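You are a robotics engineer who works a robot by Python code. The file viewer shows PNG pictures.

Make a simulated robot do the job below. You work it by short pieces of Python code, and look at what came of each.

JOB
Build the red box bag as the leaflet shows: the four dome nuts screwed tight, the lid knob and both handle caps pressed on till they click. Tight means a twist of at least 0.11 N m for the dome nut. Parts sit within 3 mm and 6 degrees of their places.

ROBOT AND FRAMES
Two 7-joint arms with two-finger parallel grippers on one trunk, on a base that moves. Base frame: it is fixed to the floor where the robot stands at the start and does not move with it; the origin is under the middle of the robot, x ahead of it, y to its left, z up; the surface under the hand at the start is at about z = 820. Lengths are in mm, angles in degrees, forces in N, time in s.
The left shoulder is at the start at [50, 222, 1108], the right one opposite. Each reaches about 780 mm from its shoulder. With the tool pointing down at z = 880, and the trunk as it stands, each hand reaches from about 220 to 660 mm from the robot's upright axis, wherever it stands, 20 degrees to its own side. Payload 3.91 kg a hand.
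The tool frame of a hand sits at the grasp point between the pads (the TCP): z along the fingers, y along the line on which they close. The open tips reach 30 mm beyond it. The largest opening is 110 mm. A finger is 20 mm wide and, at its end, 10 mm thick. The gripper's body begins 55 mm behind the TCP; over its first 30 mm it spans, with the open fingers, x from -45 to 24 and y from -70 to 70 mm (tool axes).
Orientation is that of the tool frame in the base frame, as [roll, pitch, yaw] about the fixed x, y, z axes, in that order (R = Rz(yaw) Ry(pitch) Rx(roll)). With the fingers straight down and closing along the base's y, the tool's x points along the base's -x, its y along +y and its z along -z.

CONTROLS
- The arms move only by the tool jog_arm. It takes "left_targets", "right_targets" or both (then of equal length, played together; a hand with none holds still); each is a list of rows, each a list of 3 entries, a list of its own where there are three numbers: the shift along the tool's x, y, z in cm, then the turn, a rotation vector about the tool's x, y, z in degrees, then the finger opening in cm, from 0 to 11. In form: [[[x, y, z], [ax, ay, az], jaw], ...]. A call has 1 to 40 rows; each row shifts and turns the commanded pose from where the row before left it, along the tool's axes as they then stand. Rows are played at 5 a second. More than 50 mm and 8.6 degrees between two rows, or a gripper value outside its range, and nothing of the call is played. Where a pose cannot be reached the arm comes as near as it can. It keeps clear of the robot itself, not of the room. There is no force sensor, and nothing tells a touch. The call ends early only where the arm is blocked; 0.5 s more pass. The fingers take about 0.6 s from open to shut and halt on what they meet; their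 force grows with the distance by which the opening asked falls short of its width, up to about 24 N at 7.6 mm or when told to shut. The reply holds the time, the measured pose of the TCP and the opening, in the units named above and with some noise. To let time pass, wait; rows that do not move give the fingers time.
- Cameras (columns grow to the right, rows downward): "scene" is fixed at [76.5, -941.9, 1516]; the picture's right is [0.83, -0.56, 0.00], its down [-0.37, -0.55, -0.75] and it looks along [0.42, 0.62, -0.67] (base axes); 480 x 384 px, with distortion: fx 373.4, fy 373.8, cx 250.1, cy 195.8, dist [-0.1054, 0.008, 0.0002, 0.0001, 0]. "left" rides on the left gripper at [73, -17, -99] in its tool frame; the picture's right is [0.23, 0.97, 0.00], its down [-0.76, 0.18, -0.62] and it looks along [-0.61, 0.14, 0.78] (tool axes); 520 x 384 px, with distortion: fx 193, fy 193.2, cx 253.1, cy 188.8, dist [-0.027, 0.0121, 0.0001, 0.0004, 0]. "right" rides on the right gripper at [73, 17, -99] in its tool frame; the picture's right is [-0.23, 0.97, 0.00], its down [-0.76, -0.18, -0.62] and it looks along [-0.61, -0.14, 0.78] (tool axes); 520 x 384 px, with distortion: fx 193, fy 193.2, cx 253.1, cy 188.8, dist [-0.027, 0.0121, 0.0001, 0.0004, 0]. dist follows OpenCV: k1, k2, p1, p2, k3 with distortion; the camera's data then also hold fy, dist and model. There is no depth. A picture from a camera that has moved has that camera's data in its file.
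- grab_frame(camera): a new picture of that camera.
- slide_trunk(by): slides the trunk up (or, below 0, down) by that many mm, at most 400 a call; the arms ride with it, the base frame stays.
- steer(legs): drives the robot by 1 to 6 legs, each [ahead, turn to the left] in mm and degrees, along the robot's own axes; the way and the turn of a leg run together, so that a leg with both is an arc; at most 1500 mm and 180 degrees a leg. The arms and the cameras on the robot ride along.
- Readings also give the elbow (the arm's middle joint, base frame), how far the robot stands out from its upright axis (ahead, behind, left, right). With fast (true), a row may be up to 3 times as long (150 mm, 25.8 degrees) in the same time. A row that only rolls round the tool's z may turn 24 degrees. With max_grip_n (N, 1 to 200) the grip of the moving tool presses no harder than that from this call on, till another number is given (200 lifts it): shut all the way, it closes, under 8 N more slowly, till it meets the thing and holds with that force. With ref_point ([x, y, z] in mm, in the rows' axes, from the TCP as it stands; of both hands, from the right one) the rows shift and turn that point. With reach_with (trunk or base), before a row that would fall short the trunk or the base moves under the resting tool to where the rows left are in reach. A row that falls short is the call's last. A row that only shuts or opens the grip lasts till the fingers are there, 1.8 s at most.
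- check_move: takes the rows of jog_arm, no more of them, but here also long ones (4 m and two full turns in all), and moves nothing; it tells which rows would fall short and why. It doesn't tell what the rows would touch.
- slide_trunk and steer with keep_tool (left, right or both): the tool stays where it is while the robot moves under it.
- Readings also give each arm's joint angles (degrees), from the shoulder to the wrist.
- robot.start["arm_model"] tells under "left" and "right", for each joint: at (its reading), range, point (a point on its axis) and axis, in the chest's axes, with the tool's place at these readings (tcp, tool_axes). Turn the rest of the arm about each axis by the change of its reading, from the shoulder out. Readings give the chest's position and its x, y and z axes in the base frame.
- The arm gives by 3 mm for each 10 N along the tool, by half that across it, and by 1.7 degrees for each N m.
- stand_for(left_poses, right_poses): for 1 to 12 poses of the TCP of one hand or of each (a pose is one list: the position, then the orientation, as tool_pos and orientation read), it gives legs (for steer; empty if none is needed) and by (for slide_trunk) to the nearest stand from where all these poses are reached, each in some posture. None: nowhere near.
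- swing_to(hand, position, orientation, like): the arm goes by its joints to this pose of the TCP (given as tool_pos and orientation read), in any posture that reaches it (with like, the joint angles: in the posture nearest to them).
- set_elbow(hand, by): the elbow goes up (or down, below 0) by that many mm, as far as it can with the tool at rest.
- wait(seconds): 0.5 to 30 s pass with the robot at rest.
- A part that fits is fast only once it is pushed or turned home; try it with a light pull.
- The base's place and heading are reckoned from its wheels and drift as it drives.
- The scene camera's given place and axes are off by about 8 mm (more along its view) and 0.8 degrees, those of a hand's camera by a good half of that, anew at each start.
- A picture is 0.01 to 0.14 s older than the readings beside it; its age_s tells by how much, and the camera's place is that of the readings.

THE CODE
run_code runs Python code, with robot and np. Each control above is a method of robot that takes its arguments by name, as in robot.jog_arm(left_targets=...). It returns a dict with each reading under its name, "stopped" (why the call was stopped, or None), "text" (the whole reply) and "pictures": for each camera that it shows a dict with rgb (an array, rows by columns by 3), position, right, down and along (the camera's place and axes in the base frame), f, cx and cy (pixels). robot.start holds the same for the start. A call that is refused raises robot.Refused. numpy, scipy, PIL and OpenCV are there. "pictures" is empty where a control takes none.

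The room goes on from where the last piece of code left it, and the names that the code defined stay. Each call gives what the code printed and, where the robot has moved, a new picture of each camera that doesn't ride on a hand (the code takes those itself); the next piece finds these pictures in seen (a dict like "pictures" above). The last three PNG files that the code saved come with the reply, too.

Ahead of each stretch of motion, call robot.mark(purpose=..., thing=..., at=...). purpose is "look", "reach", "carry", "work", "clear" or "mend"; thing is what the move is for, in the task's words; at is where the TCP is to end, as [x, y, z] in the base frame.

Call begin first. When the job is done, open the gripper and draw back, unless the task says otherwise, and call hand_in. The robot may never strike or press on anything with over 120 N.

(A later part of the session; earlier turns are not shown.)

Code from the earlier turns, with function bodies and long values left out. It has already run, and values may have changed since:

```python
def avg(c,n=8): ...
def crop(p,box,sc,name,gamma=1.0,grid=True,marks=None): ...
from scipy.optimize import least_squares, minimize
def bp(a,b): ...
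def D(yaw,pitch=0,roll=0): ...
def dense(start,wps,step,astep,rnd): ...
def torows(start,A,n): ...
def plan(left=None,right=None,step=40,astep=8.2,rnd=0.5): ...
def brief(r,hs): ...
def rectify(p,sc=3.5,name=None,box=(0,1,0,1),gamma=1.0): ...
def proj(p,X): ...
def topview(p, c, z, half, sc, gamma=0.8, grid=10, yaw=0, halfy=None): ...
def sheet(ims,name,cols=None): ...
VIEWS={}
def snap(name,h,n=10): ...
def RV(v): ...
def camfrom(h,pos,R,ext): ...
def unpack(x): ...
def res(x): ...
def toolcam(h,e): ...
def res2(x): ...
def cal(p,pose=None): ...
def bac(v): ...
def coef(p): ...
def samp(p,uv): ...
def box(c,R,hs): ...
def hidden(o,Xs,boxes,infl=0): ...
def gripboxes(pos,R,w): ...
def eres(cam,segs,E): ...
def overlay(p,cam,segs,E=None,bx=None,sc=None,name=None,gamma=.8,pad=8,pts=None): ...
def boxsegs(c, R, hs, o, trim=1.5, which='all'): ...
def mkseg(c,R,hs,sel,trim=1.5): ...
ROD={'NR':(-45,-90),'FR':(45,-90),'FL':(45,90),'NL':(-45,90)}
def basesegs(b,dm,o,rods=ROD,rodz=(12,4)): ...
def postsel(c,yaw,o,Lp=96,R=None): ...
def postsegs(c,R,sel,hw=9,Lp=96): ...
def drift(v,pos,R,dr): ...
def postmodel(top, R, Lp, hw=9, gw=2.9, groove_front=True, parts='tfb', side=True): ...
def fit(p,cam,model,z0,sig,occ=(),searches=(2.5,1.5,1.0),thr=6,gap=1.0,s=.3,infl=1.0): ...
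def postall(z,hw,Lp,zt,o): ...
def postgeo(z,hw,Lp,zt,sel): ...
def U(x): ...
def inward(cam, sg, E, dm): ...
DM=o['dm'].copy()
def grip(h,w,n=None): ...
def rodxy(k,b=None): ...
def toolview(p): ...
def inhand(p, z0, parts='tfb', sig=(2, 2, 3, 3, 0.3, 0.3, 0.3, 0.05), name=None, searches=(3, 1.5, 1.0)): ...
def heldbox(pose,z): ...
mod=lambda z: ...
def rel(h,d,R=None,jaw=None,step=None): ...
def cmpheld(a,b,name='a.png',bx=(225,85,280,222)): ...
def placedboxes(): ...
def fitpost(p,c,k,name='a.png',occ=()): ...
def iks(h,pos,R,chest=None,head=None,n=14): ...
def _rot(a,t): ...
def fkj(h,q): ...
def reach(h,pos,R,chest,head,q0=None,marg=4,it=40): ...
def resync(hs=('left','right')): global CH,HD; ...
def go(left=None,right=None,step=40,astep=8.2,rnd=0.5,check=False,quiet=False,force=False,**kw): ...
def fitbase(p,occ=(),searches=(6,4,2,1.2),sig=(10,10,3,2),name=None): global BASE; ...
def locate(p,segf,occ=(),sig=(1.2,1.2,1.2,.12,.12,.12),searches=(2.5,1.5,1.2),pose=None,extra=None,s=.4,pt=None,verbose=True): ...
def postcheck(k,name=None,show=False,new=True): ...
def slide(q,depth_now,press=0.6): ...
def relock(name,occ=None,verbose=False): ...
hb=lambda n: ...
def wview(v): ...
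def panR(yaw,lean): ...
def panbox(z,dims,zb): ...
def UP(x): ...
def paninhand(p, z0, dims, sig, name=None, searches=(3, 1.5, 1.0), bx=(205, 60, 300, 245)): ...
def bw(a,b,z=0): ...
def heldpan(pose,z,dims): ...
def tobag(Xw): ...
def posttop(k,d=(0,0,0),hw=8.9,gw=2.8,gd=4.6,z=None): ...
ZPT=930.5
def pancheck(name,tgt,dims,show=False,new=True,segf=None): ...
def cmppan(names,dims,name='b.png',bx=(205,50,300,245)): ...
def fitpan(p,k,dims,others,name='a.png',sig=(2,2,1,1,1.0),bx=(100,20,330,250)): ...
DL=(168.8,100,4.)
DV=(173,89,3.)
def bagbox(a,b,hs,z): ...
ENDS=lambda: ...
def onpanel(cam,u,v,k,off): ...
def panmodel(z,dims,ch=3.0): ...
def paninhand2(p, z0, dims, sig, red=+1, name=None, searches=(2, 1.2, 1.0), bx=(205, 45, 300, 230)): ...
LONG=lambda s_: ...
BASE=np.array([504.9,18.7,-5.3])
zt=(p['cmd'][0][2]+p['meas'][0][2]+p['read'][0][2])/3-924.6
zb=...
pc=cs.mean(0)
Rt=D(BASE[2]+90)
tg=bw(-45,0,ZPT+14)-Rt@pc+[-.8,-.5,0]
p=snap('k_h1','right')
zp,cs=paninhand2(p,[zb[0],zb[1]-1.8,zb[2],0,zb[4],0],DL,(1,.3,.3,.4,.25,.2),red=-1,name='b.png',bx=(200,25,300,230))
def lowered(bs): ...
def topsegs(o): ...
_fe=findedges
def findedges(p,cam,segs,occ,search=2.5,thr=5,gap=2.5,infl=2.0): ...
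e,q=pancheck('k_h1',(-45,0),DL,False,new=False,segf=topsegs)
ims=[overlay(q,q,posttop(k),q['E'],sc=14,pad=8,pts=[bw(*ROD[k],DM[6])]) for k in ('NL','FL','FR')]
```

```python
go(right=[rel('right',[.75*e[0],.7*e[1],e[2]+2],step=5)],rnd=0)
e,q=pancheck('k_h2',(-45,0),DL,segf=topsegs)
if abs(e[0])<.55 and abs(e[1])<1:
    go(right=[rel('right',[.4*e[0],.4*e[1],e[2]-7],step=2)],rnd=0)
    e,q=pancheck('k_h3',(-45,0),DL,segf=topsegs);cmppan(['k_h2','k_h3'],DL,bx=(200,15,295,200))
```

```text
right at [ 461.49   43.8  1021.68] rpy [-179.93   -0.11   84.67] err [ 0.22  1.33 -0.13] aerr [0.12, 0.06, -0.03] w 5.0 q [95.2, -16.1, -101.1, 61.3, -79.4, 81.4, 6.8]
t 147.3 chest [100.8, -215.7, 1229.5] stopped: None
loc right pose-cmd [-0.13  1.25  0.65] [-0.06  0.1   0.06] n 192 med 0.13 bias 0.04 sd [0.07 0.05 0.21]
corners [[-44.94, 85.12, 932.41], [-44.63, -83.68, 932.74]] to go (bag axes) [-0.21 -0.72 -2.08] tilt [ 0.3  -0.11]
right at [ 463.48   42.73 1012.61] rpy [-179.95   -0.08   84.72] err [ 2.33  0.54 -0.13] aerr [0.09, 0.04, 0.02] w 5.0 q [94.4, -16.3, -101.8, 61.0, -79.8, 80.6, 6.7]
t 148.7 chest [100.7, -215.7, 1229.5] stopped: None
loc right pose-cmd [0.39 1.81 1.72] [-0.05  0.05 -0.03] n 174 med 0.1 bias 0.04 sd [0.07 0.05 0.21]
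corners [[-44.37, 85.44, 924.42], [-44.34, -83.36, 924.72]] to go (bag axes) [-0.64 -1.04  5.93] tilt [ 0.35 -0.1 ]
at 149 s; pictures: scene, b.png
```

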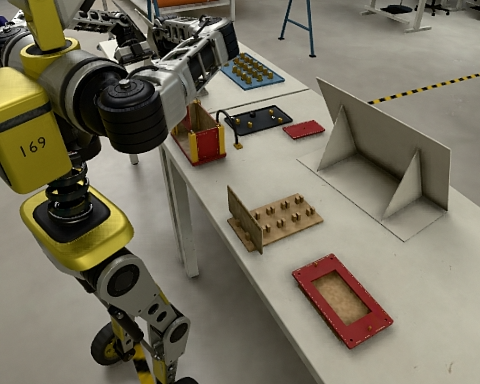

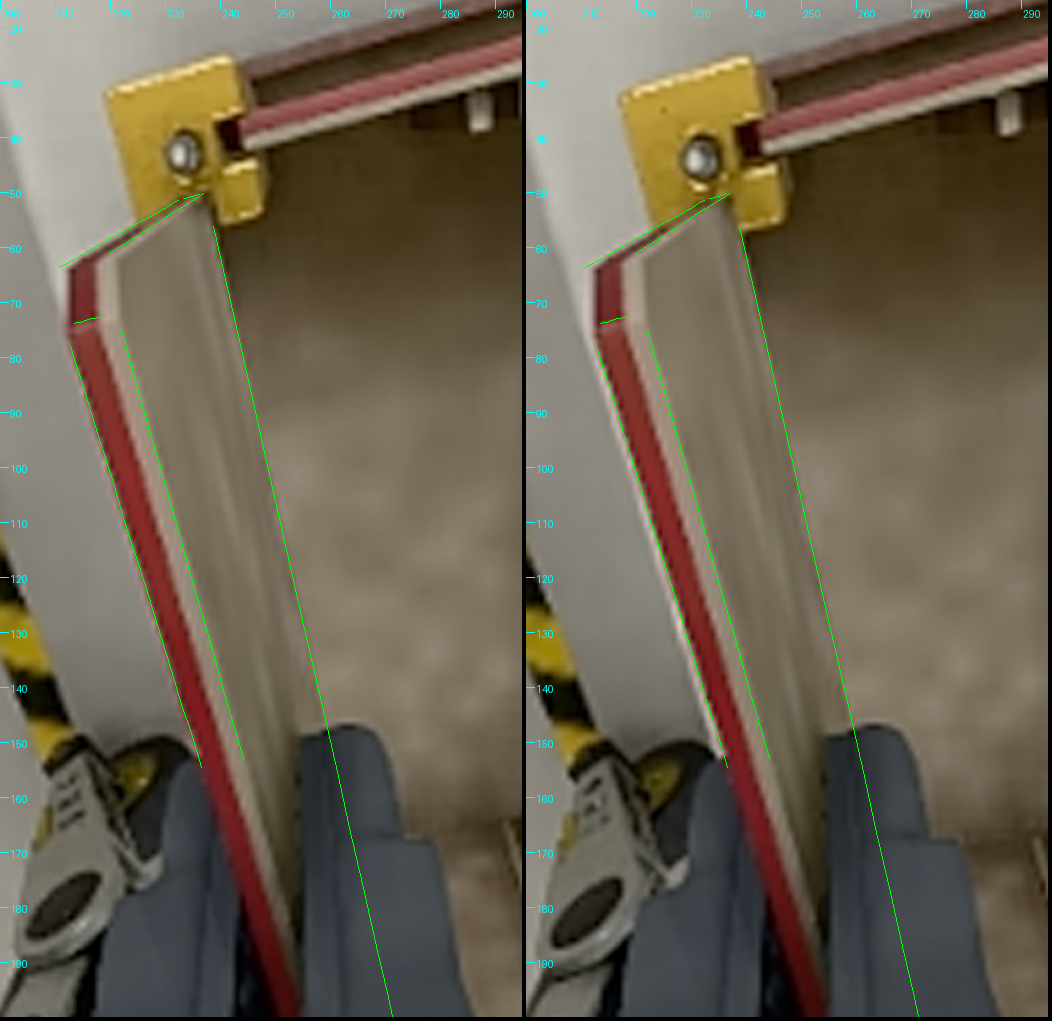

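```python
d=100-e[2]+.5
go(right=[rel('right',[-.3,-.6,-12],step=6),rel('right',[-.3,-.7,-d+10],step=15),rel('right',[-.3,-.7,-d],step=5)],rnd=.4)
e,q=pancheck('k_h4',(-45,0),DL,True,segf=topsegs);cmppan(['k_h3','k_h4'],DL,bx=(185,15,295,200))
```

```text
right at [461.09  42.84 919.45] rpy [-179.9    -0.07   84.63] err [0.23 1.35 1.28] aerr [0.07, 0.09, -0.07] w 5.0 q [83.8, -18.8, -108.9, 55.4, -85.2, 72.7, 5.2]
t 151.2 chest [100.7, -215.8, 1229.5] stopped: None
loc right pose-cmd [-0.35  0.98 -0.18] [0.11 0.06 0.14] n 111 med 0.16 bias 0.2 sd [0.34 0.23 0.25]
corners [[-45.52, 84.09, 828.14], [-44.97, -84.71, 827.95]] to go (bag axes) [  0.24   0.31 102.46] tilt [0.32 0.06]
at 151 s; pictures: scene, a.png, b.png
```

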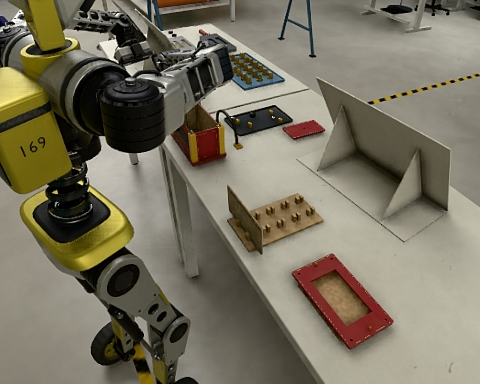

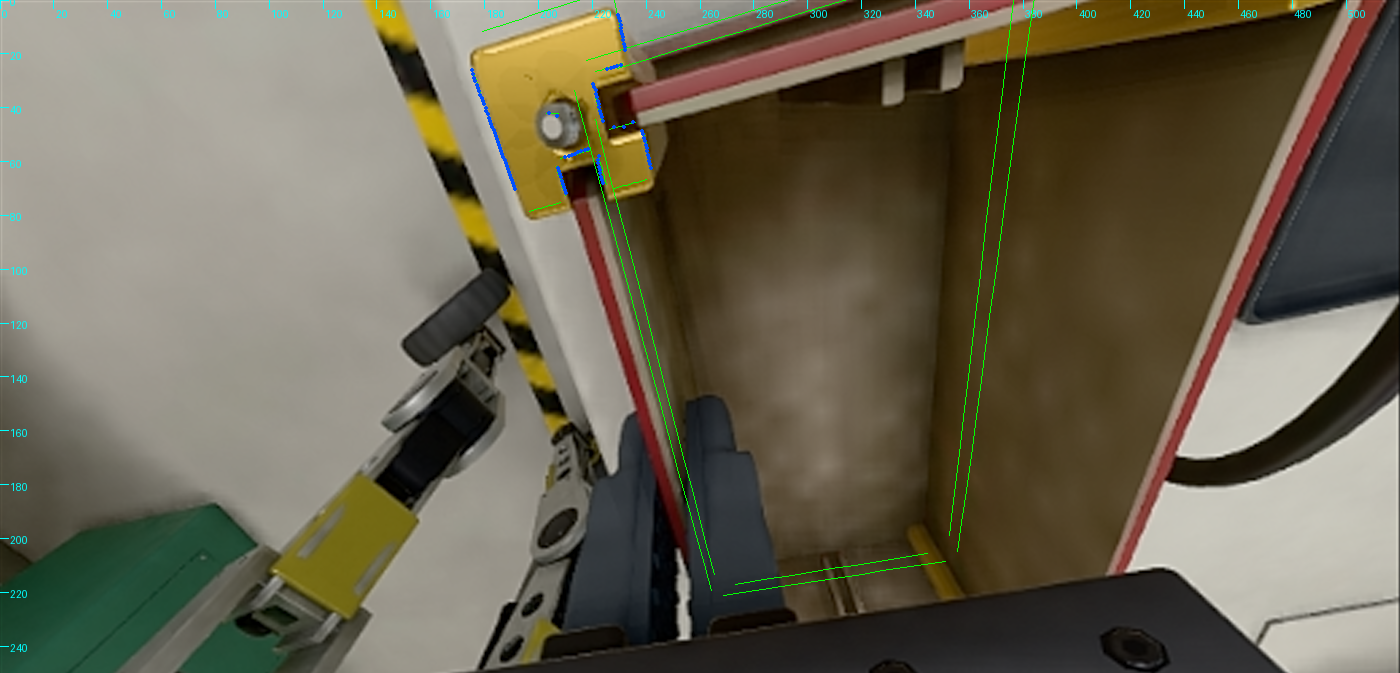

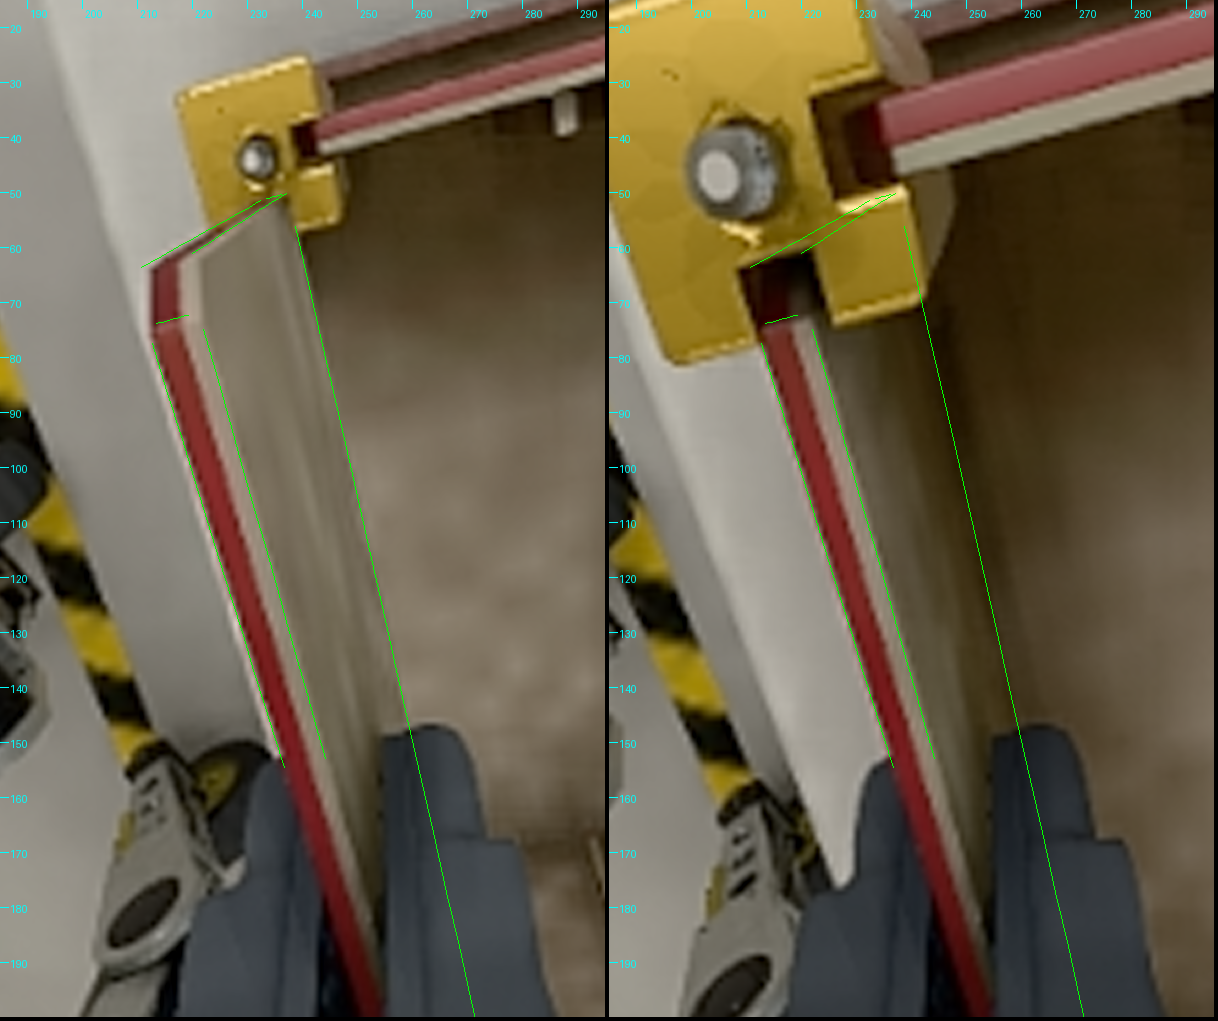

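```python
robot.mark(purpose='clear',thing='back panel',at=[461,41,995])
grip('right',24)
go(right=[rel('right',[0,0,70]),rel('right',[-2,-14,84])],step=30)
OCC=lowered(placedboxes()+ENDS()+LONG(1)+LONG(-1))
p=snap('k_up','right');qk=locate(p,topsegs,OCC)
overlay(p,qk,qk['sg'],qk['E'],bx=(150,0,450,250),name='a.png')
q1=locate(VIEWS['k_h1'],topsegs,OCC+[heldpan(VIEWS['k_h1']['cmd'],zp,DL)])
sheet([topview(qq,bw(0,s_*86),920,12,18,grid=5,yaw=BASE[2]+90,halfy=18) for qq in (q1,qk) for s_ in (1,-1)],'b.png',2)
```

```text
right at [460.89  42.95 919.44] rpy [-179.9    -0.07   84.64] err [0.03 1.47 1.27] aerr [0.08, 0.1, -0.06] w 23.9 q [83.8, -18.8, -108.9, 55.5, -85.2, 72.7, 5.2]
t 151.8 chest [100.7, -215.7, 1229.5] stopped: None
right at [ 459.54   28.43 1002.37] rpy [-179.93   -0.12   84.62] err [0.69 0.95 0.2 ] aerr [0.13, 0.05, -0.08] w 23.9 q [93.9, -13.2, -102.5, 66.6, -81.1, 79.2, 9.3]
t 153.2 chest [100.7, -215.7, 1229.5] stopped: None
loc right pose-cmd [-0.47  2.09  2.2 ] [ 0.05 -0.03 -0.05] n 95 med 0.27 bias 0.2 sd [0.18 0.22 0.28 0.13 0.12 0.04 0.3 ]
loc right pose-cmd [-0.87  0.45  0.58] [-0.04  0.02  0.07] n 178 med 0.13 bias 0.04 sd [0.23 0.12 0.23 0.04 0.12 0.04 0.06]
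at 153 s; pictures: scene, a.png, b.png
```

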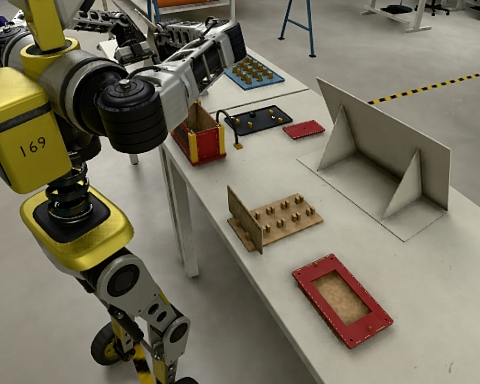

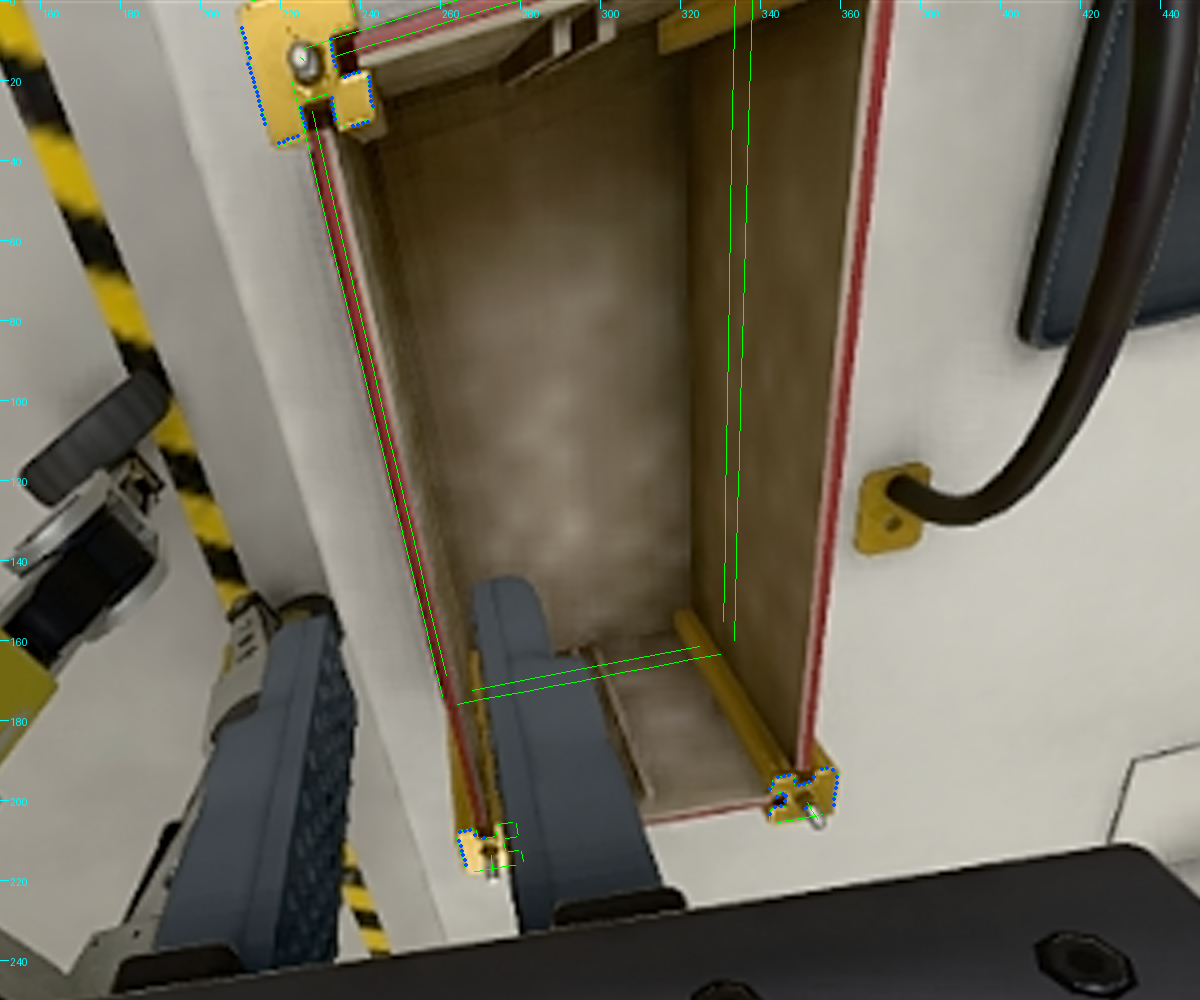

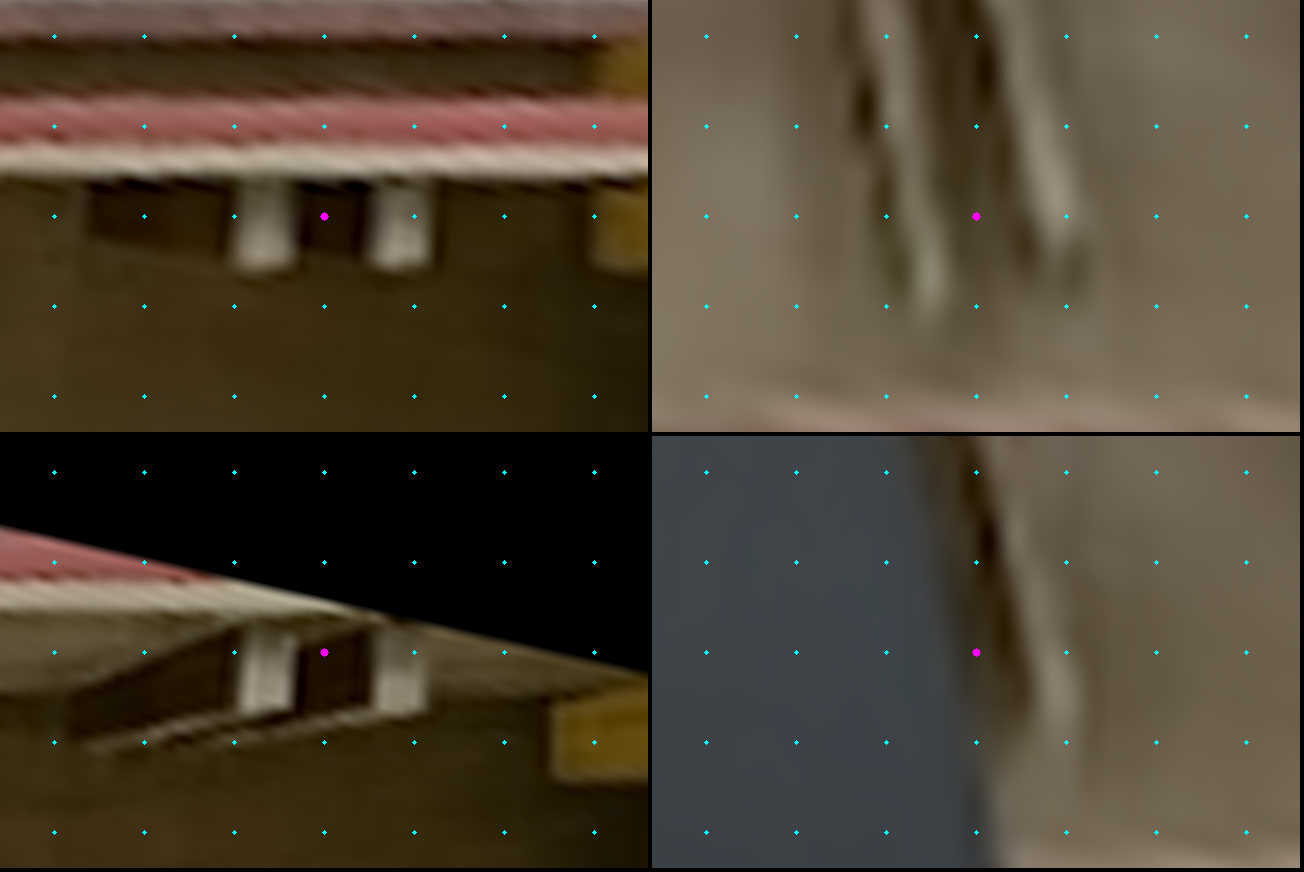

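```python
qs={n:locate(VIEWS[n],topsegs,OCC[:-1]+[heldpan(VIEWS[n]['cmd'],zp,DL)],verbose=False) for n in ('k_h1','k_h2','k_h3')};qs['k_up']=qk
for n,qq in qs.items():
    m=lambda z:[(bw(z[0]+s_*z[1],-83.8,838),bw(z[0]+s_*z[1],-83.8,914),1.5) for s_ in (-1,1)]
    if n!='k_up':
        z,E,st=fit(qq,qq,m,[0.3,3.75],[2,.2],gripboxes(*qq['pose'],qq['w']),searches=(1.5,1),thr=4);print(n,'right slot',z,st)
        if n=='k_h1': I1=overlay(qq,qq,m(z),E,sc=14,pad=10)
zz=np.array([.4,2.2,5.3,83.6,920.5])
mL=lambda z:sum([[(bw(z[0]+s_*z[1],z[3]+.7,z[4]),bw(z[0]+s_*z[1],z[3]+3.2,z[4]),'e'),(bw(z[0]+s_*z[2],z[3]+.7,z[4]),bw(z[0]+s_*z[2],z[3]+3.2,z[4]),'e'),(bw(z[0]+s_*(z[1]+.5),z[3],z[4]),bw(z[0]+s_*(z[2]-.5),z[3],z[4]),'e')] for s_ in (-1,1)],[])
for se in (1.8,1.2):
    Es={n:findedges(qq,qq,mL(zz),[],se,gap=.8) for n,qq in qs.items()}
    zz=least_squares(lambda z:np.concatenate([eres(qs[n],mL(z),E)/.3 for n,E in Es.items()]+[(z-[.4,2.2,5.3,83.6,920.5])/[2,1,1,2,2]]),zz,loss='soft_l1').x
print('left slot',zz)
sheet([I1,overlay(qs['k_h3'],qs['k_h3'],mL(zz),Es['k_h3'],sc=16,pad=10)],'a.png')
```

```text
k_h1 right slot [0.19 3.63] (56, 0.0)
k_h2 right slot [0.02 3.63] (60, 0.1)
k_h3 right slot [-0.08  3.61] (64, 0.02)
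left slot [  1.27   2.38   5.27  83.01 915.54]
at 153 s; pictures: a.png
```

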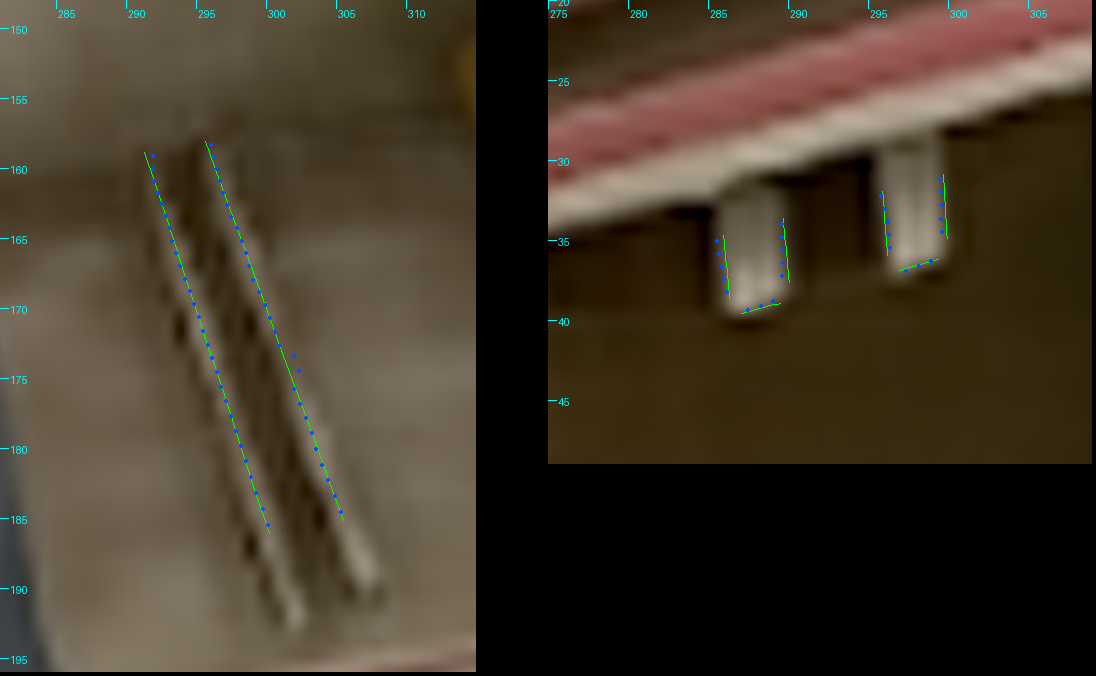

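```python
robot.mark(purpose='reach',thing='divider',at=[424.5,-370,905])
go(right=[([445,-200,1000],D(84.8)),([425.5,-368,952],D(84.8))])
p=snap('v_h','right')
z=fitpan(p,'V',DV,[],bx=(120,0,380,250))
```

```text
right at [ 424.32 -364.89  952.76] rpy [-179.94   -0.13   84.69] err [-1.18  3.11  0.76] aerr [0.13, 0.05, -0.11] w 23.9 q [99.9, 66.5, -124.0, 139.7, -106.9, 70.9, 5.6]
t 156.1 chest [100.8, -215.3, 1230.1] stopped: None
V [ 421.91 -392.74   -5.35    1.5   824.27] (285, 0.2) was [ 421.91 -391.87   -5.14    1.97] pose used - cmd [-0.63  1.54  0.92]
at 156 s; pictures: scene, a.png
```

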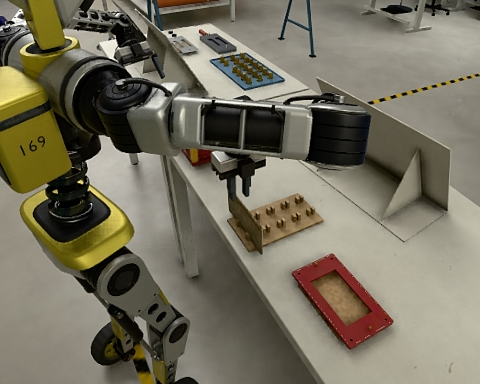

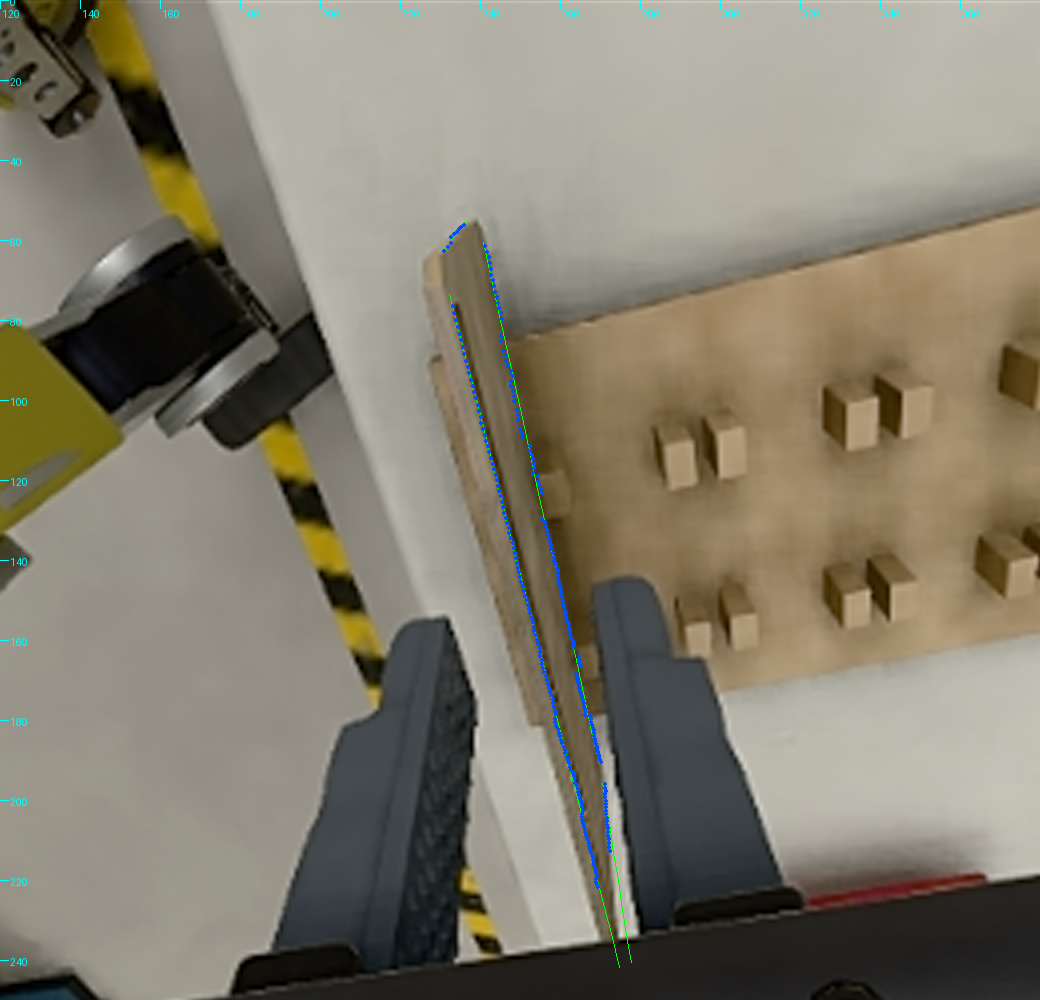

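```python
go(right=[([424.4,-368,904],D(84.75),None,18)])
snap('v_open','right')
grip('right',0,24)
p=snap('v_shut','right');crop(p,(200,30,300,230),5.5,'a.png',.7)
```

```text
right at [ 424.8  -367.79  904.39] rpy [179.97  -0.    84.63] err [0.4  0.21 0.39] aerr [-0.0, -0.03, -0.12] w 23.9 q [89.3, 64.3, -123.9, 135.2, -116.1, 66.6, 7.2]
t 157.6 chest [100.4, -214.0, 1230.2] stopped: None
right at [ 424.91 -367.76  904.37] rpy [179.96  -0.02  84.63] err [0.51 0.24 0.37] aerr [0.01, -0.04, -0.12] w 2.3 q [89.3, 64.3, -123.9, 135.2, -116.1, 66.6, 7.2]
t 158.1 chest [100.4, -214.0, 1230.2] stopped: None
at 158 s; pictures: scene, a.png
```

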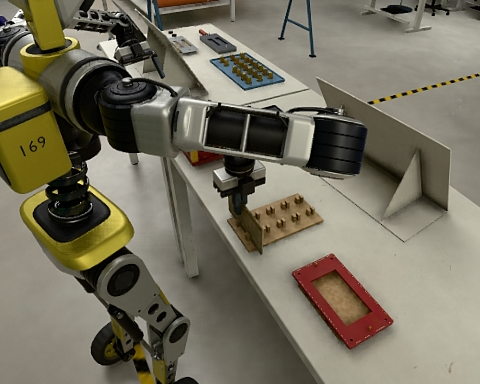

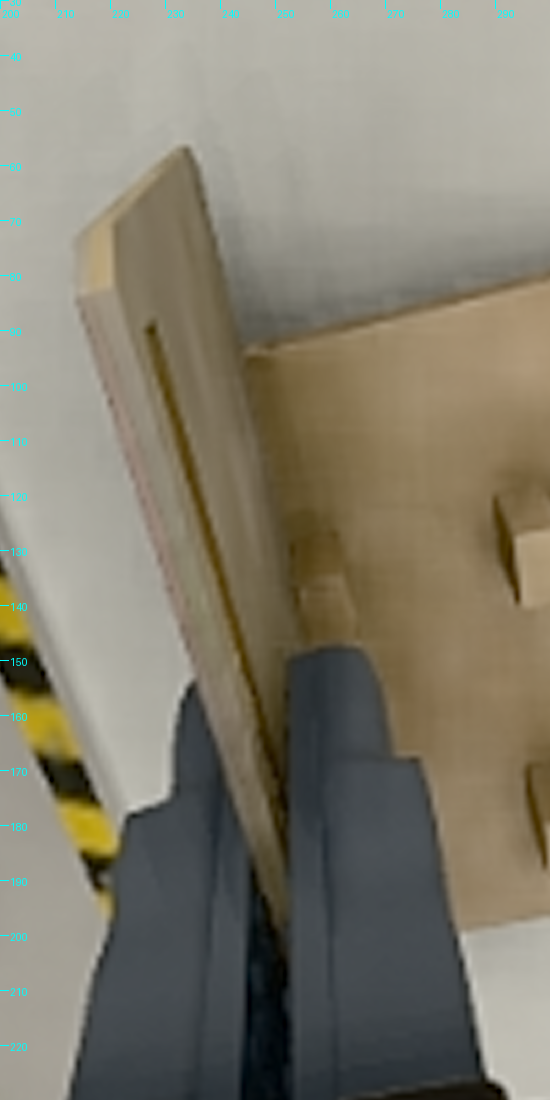

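```python
def divinhand(p,z0,sig,name=None,searches=(2.5,1.3,1.0)):
    q=toolview(p);Wp,Hp,_=DV;h=Wp/2;ch=3.05;t=1.35;xe=12-z0[0]
    def m(z):
        R=RV(z[3:6]);W_=lambda *v:z[:3]+R@np.array(v,float);S_=[]
        for y in (-t,t): S_+=[(W_(h-ch-1,y,0),W_(xe,y,0),'e')]
        S_+=[(W_(h,-t,ch+1),W_(h,-t,Hp-ch-2),'e'),(W_(h,-t+.4,Hp-ch),W_(h,t-.4,Hp-ch),'e'),(W_(h-ch,-t+.4,0),W_(h-ch,t-.4,0),'e'),(W_(h-ch-1,t,Hp),W_(-h+ch+1,t,Hp),'e')]
        return S_
    z,E,st=fit(p,q,m,z0,sig,gripboxes(np.zeros(3),np.eye(3),p['w']+1),searches=searches,infl=.5,thr=4,s=.8);R=RV(z[3:6])
    cs=np.array([z[:3]+R@[s_*h,0,Hp] for s_ in (1,-1)])
    print('divider in hand',z,st,'bottom corners',cs.round(2).tolist())
    overlay(p,q,m(z),E,bx=(200,20,300,230),name=name,sc=5.5);return np.r_[z[0],z[1]+t,z[2:6],2*t,3.05],cs
zb,cs=divinhand(p,[-24.8,0,-9.3,0,0,0],(1.5,.3,.7,.4,.25,.3),'c.png')
pc=cs.mean(0)
Rt=D(BASE[2]+90);tg=bw(0,0,ZPT+8)-Rt@pc+[0,-1.2,-.5]
robot.mark(purpose='carry',thing='divider',at=[tg[0],tg[1],910])
go(right=[rel('right',[0,0,26],step=13),([428,-325,975],None),([445,-245,1042],None),(tg+[-6,-30,26],Rt),(tg+[0,0,12],Rt,None,15),(tg,Rt,None,10)],step=38)
p=snap('v_h1','right')
zp,cs=divinhand(p,[zb[0],0,zb[2],0,zb[4],0],(1,.3,.3,.4,.25,.2),'b.png')
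e,q=pancheck('v_h1',(0.2,0),DV,True,new=False,segf=topsegs)
```

```text
divider in hand [-23.5    4.97 -34.31   1.91  -0.36  -0.22] (285, 0.2) bottom corners [[62.43, 1.67, 55.18], [-110.57, 2.34, 54.1]]
right at [505.51  42.96 995.51] rpy [-179.85    1.14   84.71] err [0.38 1.31 2.87] aerr [-1.12, 0.25, 0.01] w 2.5 q [90.0, -18.6, -102.3, 47.9, -81.7, 82.0, -3.4]
t 162.2 chest [99.3, -214.2, 1231.0] stopped: None
divider in hand [-24.08  -0.28 -34.32  -0.3   -0.74   0.25] (185, 0.35) bottom corners [[61.26, 0.57, 55.79], [-111.73, -0.2, 53.55]]
loc right pose-cmd [-0.42  1.66  2.05] [-1.14  0.2   0.01] n 198 med 0.15 bias 0.02 sd [0.09 0.04 0.21]
corners [[-2.01, 84.6, 937.68], [-2.72, -88.3, 943.41]] to go (bag axes) [  2.56   1.85 -10.04] tilt [ 0.21 -1.9 ]
at 162 s; pictures: scene, c.png, b.png, a.png
```

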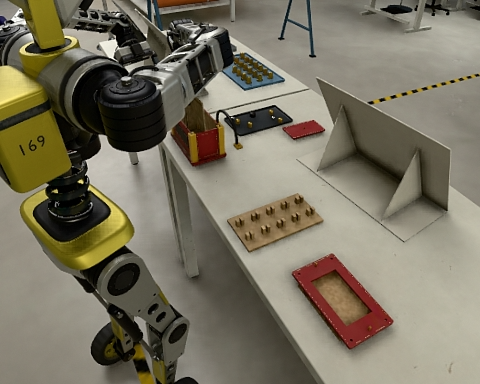

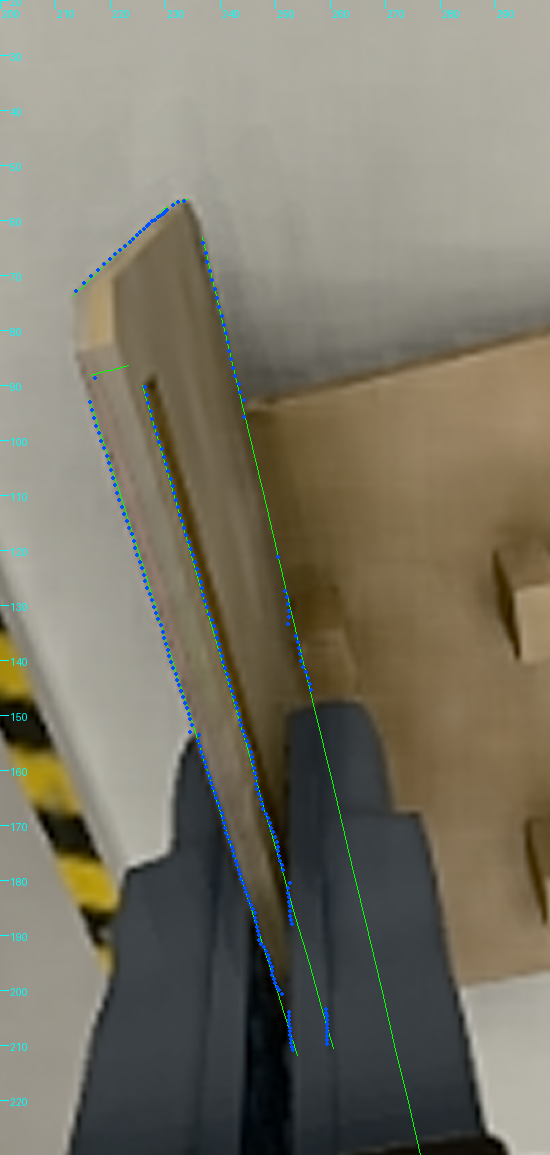

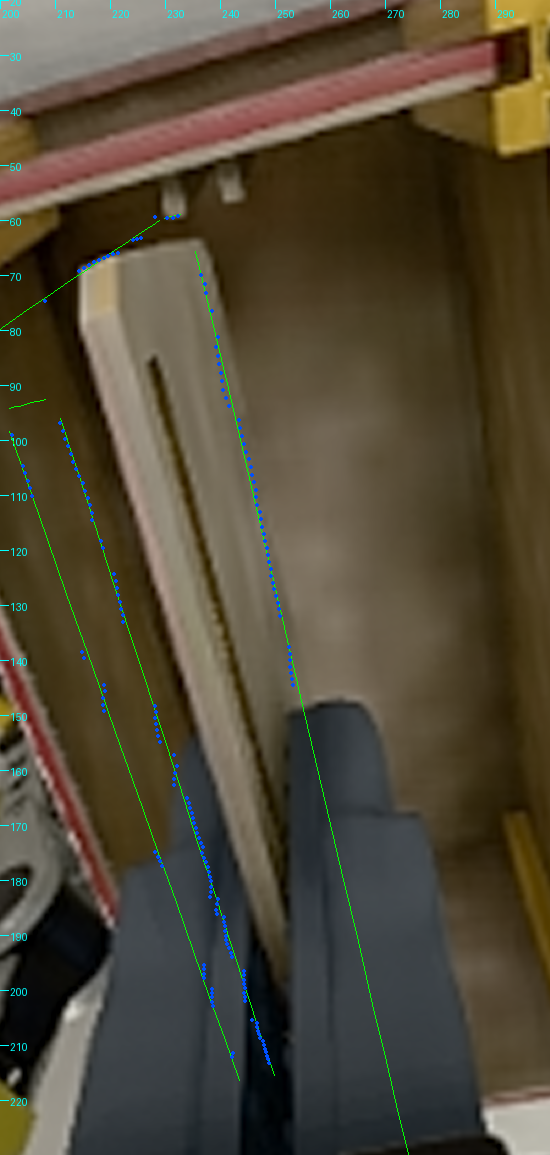

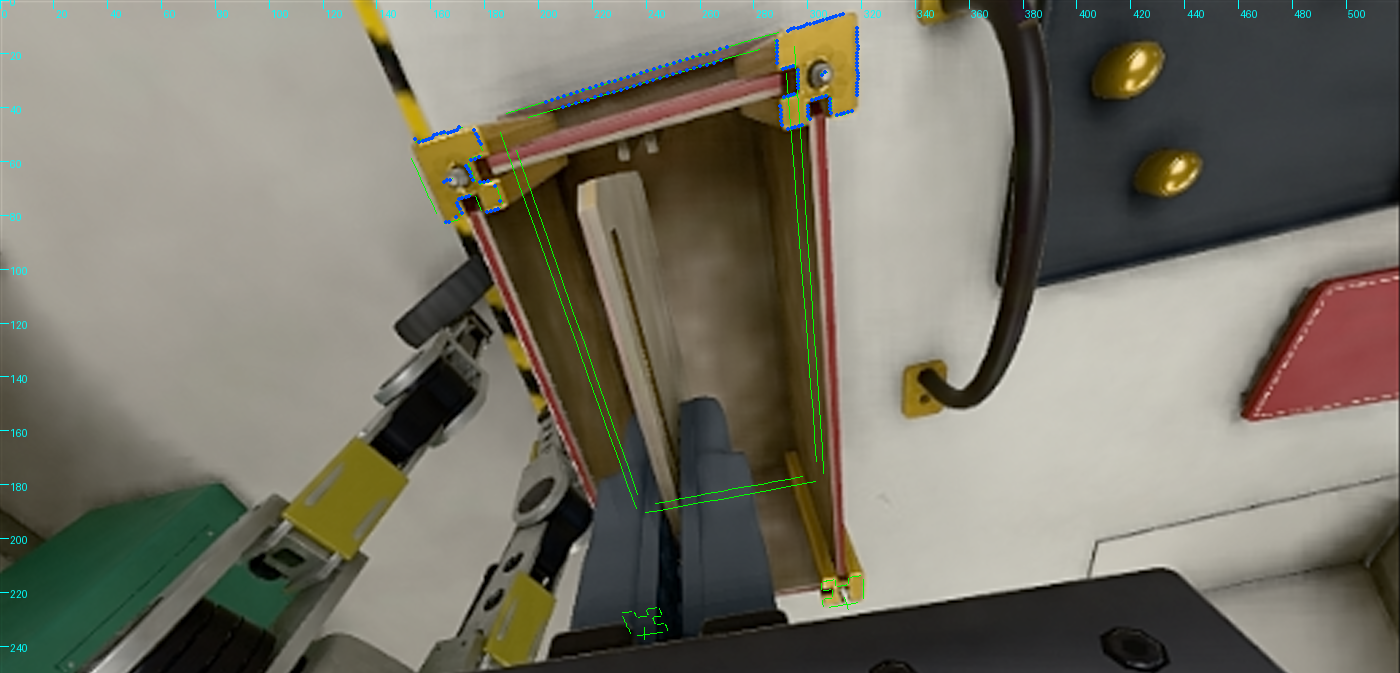

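```python
def rob(r): return np.sign(r)*np.sqrt(2*(np.sqrt(1+r*r)-1))
def fit(p,cam,model,z0,sig,occ=(),searches=(2.5,1.5,1.0),thr=6,gap=1.0,s=.3,infl=1.0):
    z0=np.array(z0,float);z=z0.copy();sig=np.array(sig,float)
    for se in searches:
        E=findedges(p,cam,model(z),list(occ),se,thr,gap,infl)
        s_=least_squares(lambda z:np.r_[rob(eres(cam,model(z),E)/s),(z-z0)/sig],z);z=s_.x
    e=eres(cam,model(z),E)
    return z,E,(len(e),float(np.median(np.abs(e)).round(2)))
robot.mark(purpose='mend',thing='divider',at=[505,42,1026])
go(right=[rel('right',[0,0,33],step=12)])
p=snap('v_h2','right')
sheet([crop(VIEWS[n],(205,45,250,105),12,None,.7) for n in ('v_shut','v_h1','v_h2')],'a.png')
crop(p,(130,0,400,250),4,'b.png',.8)
crop(avg('scene',8),(160,90,240,175),11,'c.png',.8)
```

```text
right at [ 506.42   42.78 1024.54] rpy [-179.93   -0.22   84.68] err [ 1.29  1.12 -1.1 ] aerr [0.23, 0.05, -0.02] w 2.4 q [93.4, -16.8, -100.0, 50.9, -80.4, 83.5, -2.3]
t 163.5 chest [99.7, -214.0, 1230.9] stopped: None
at 164 s; pictures: scene, a.png, b.png, c.png
```

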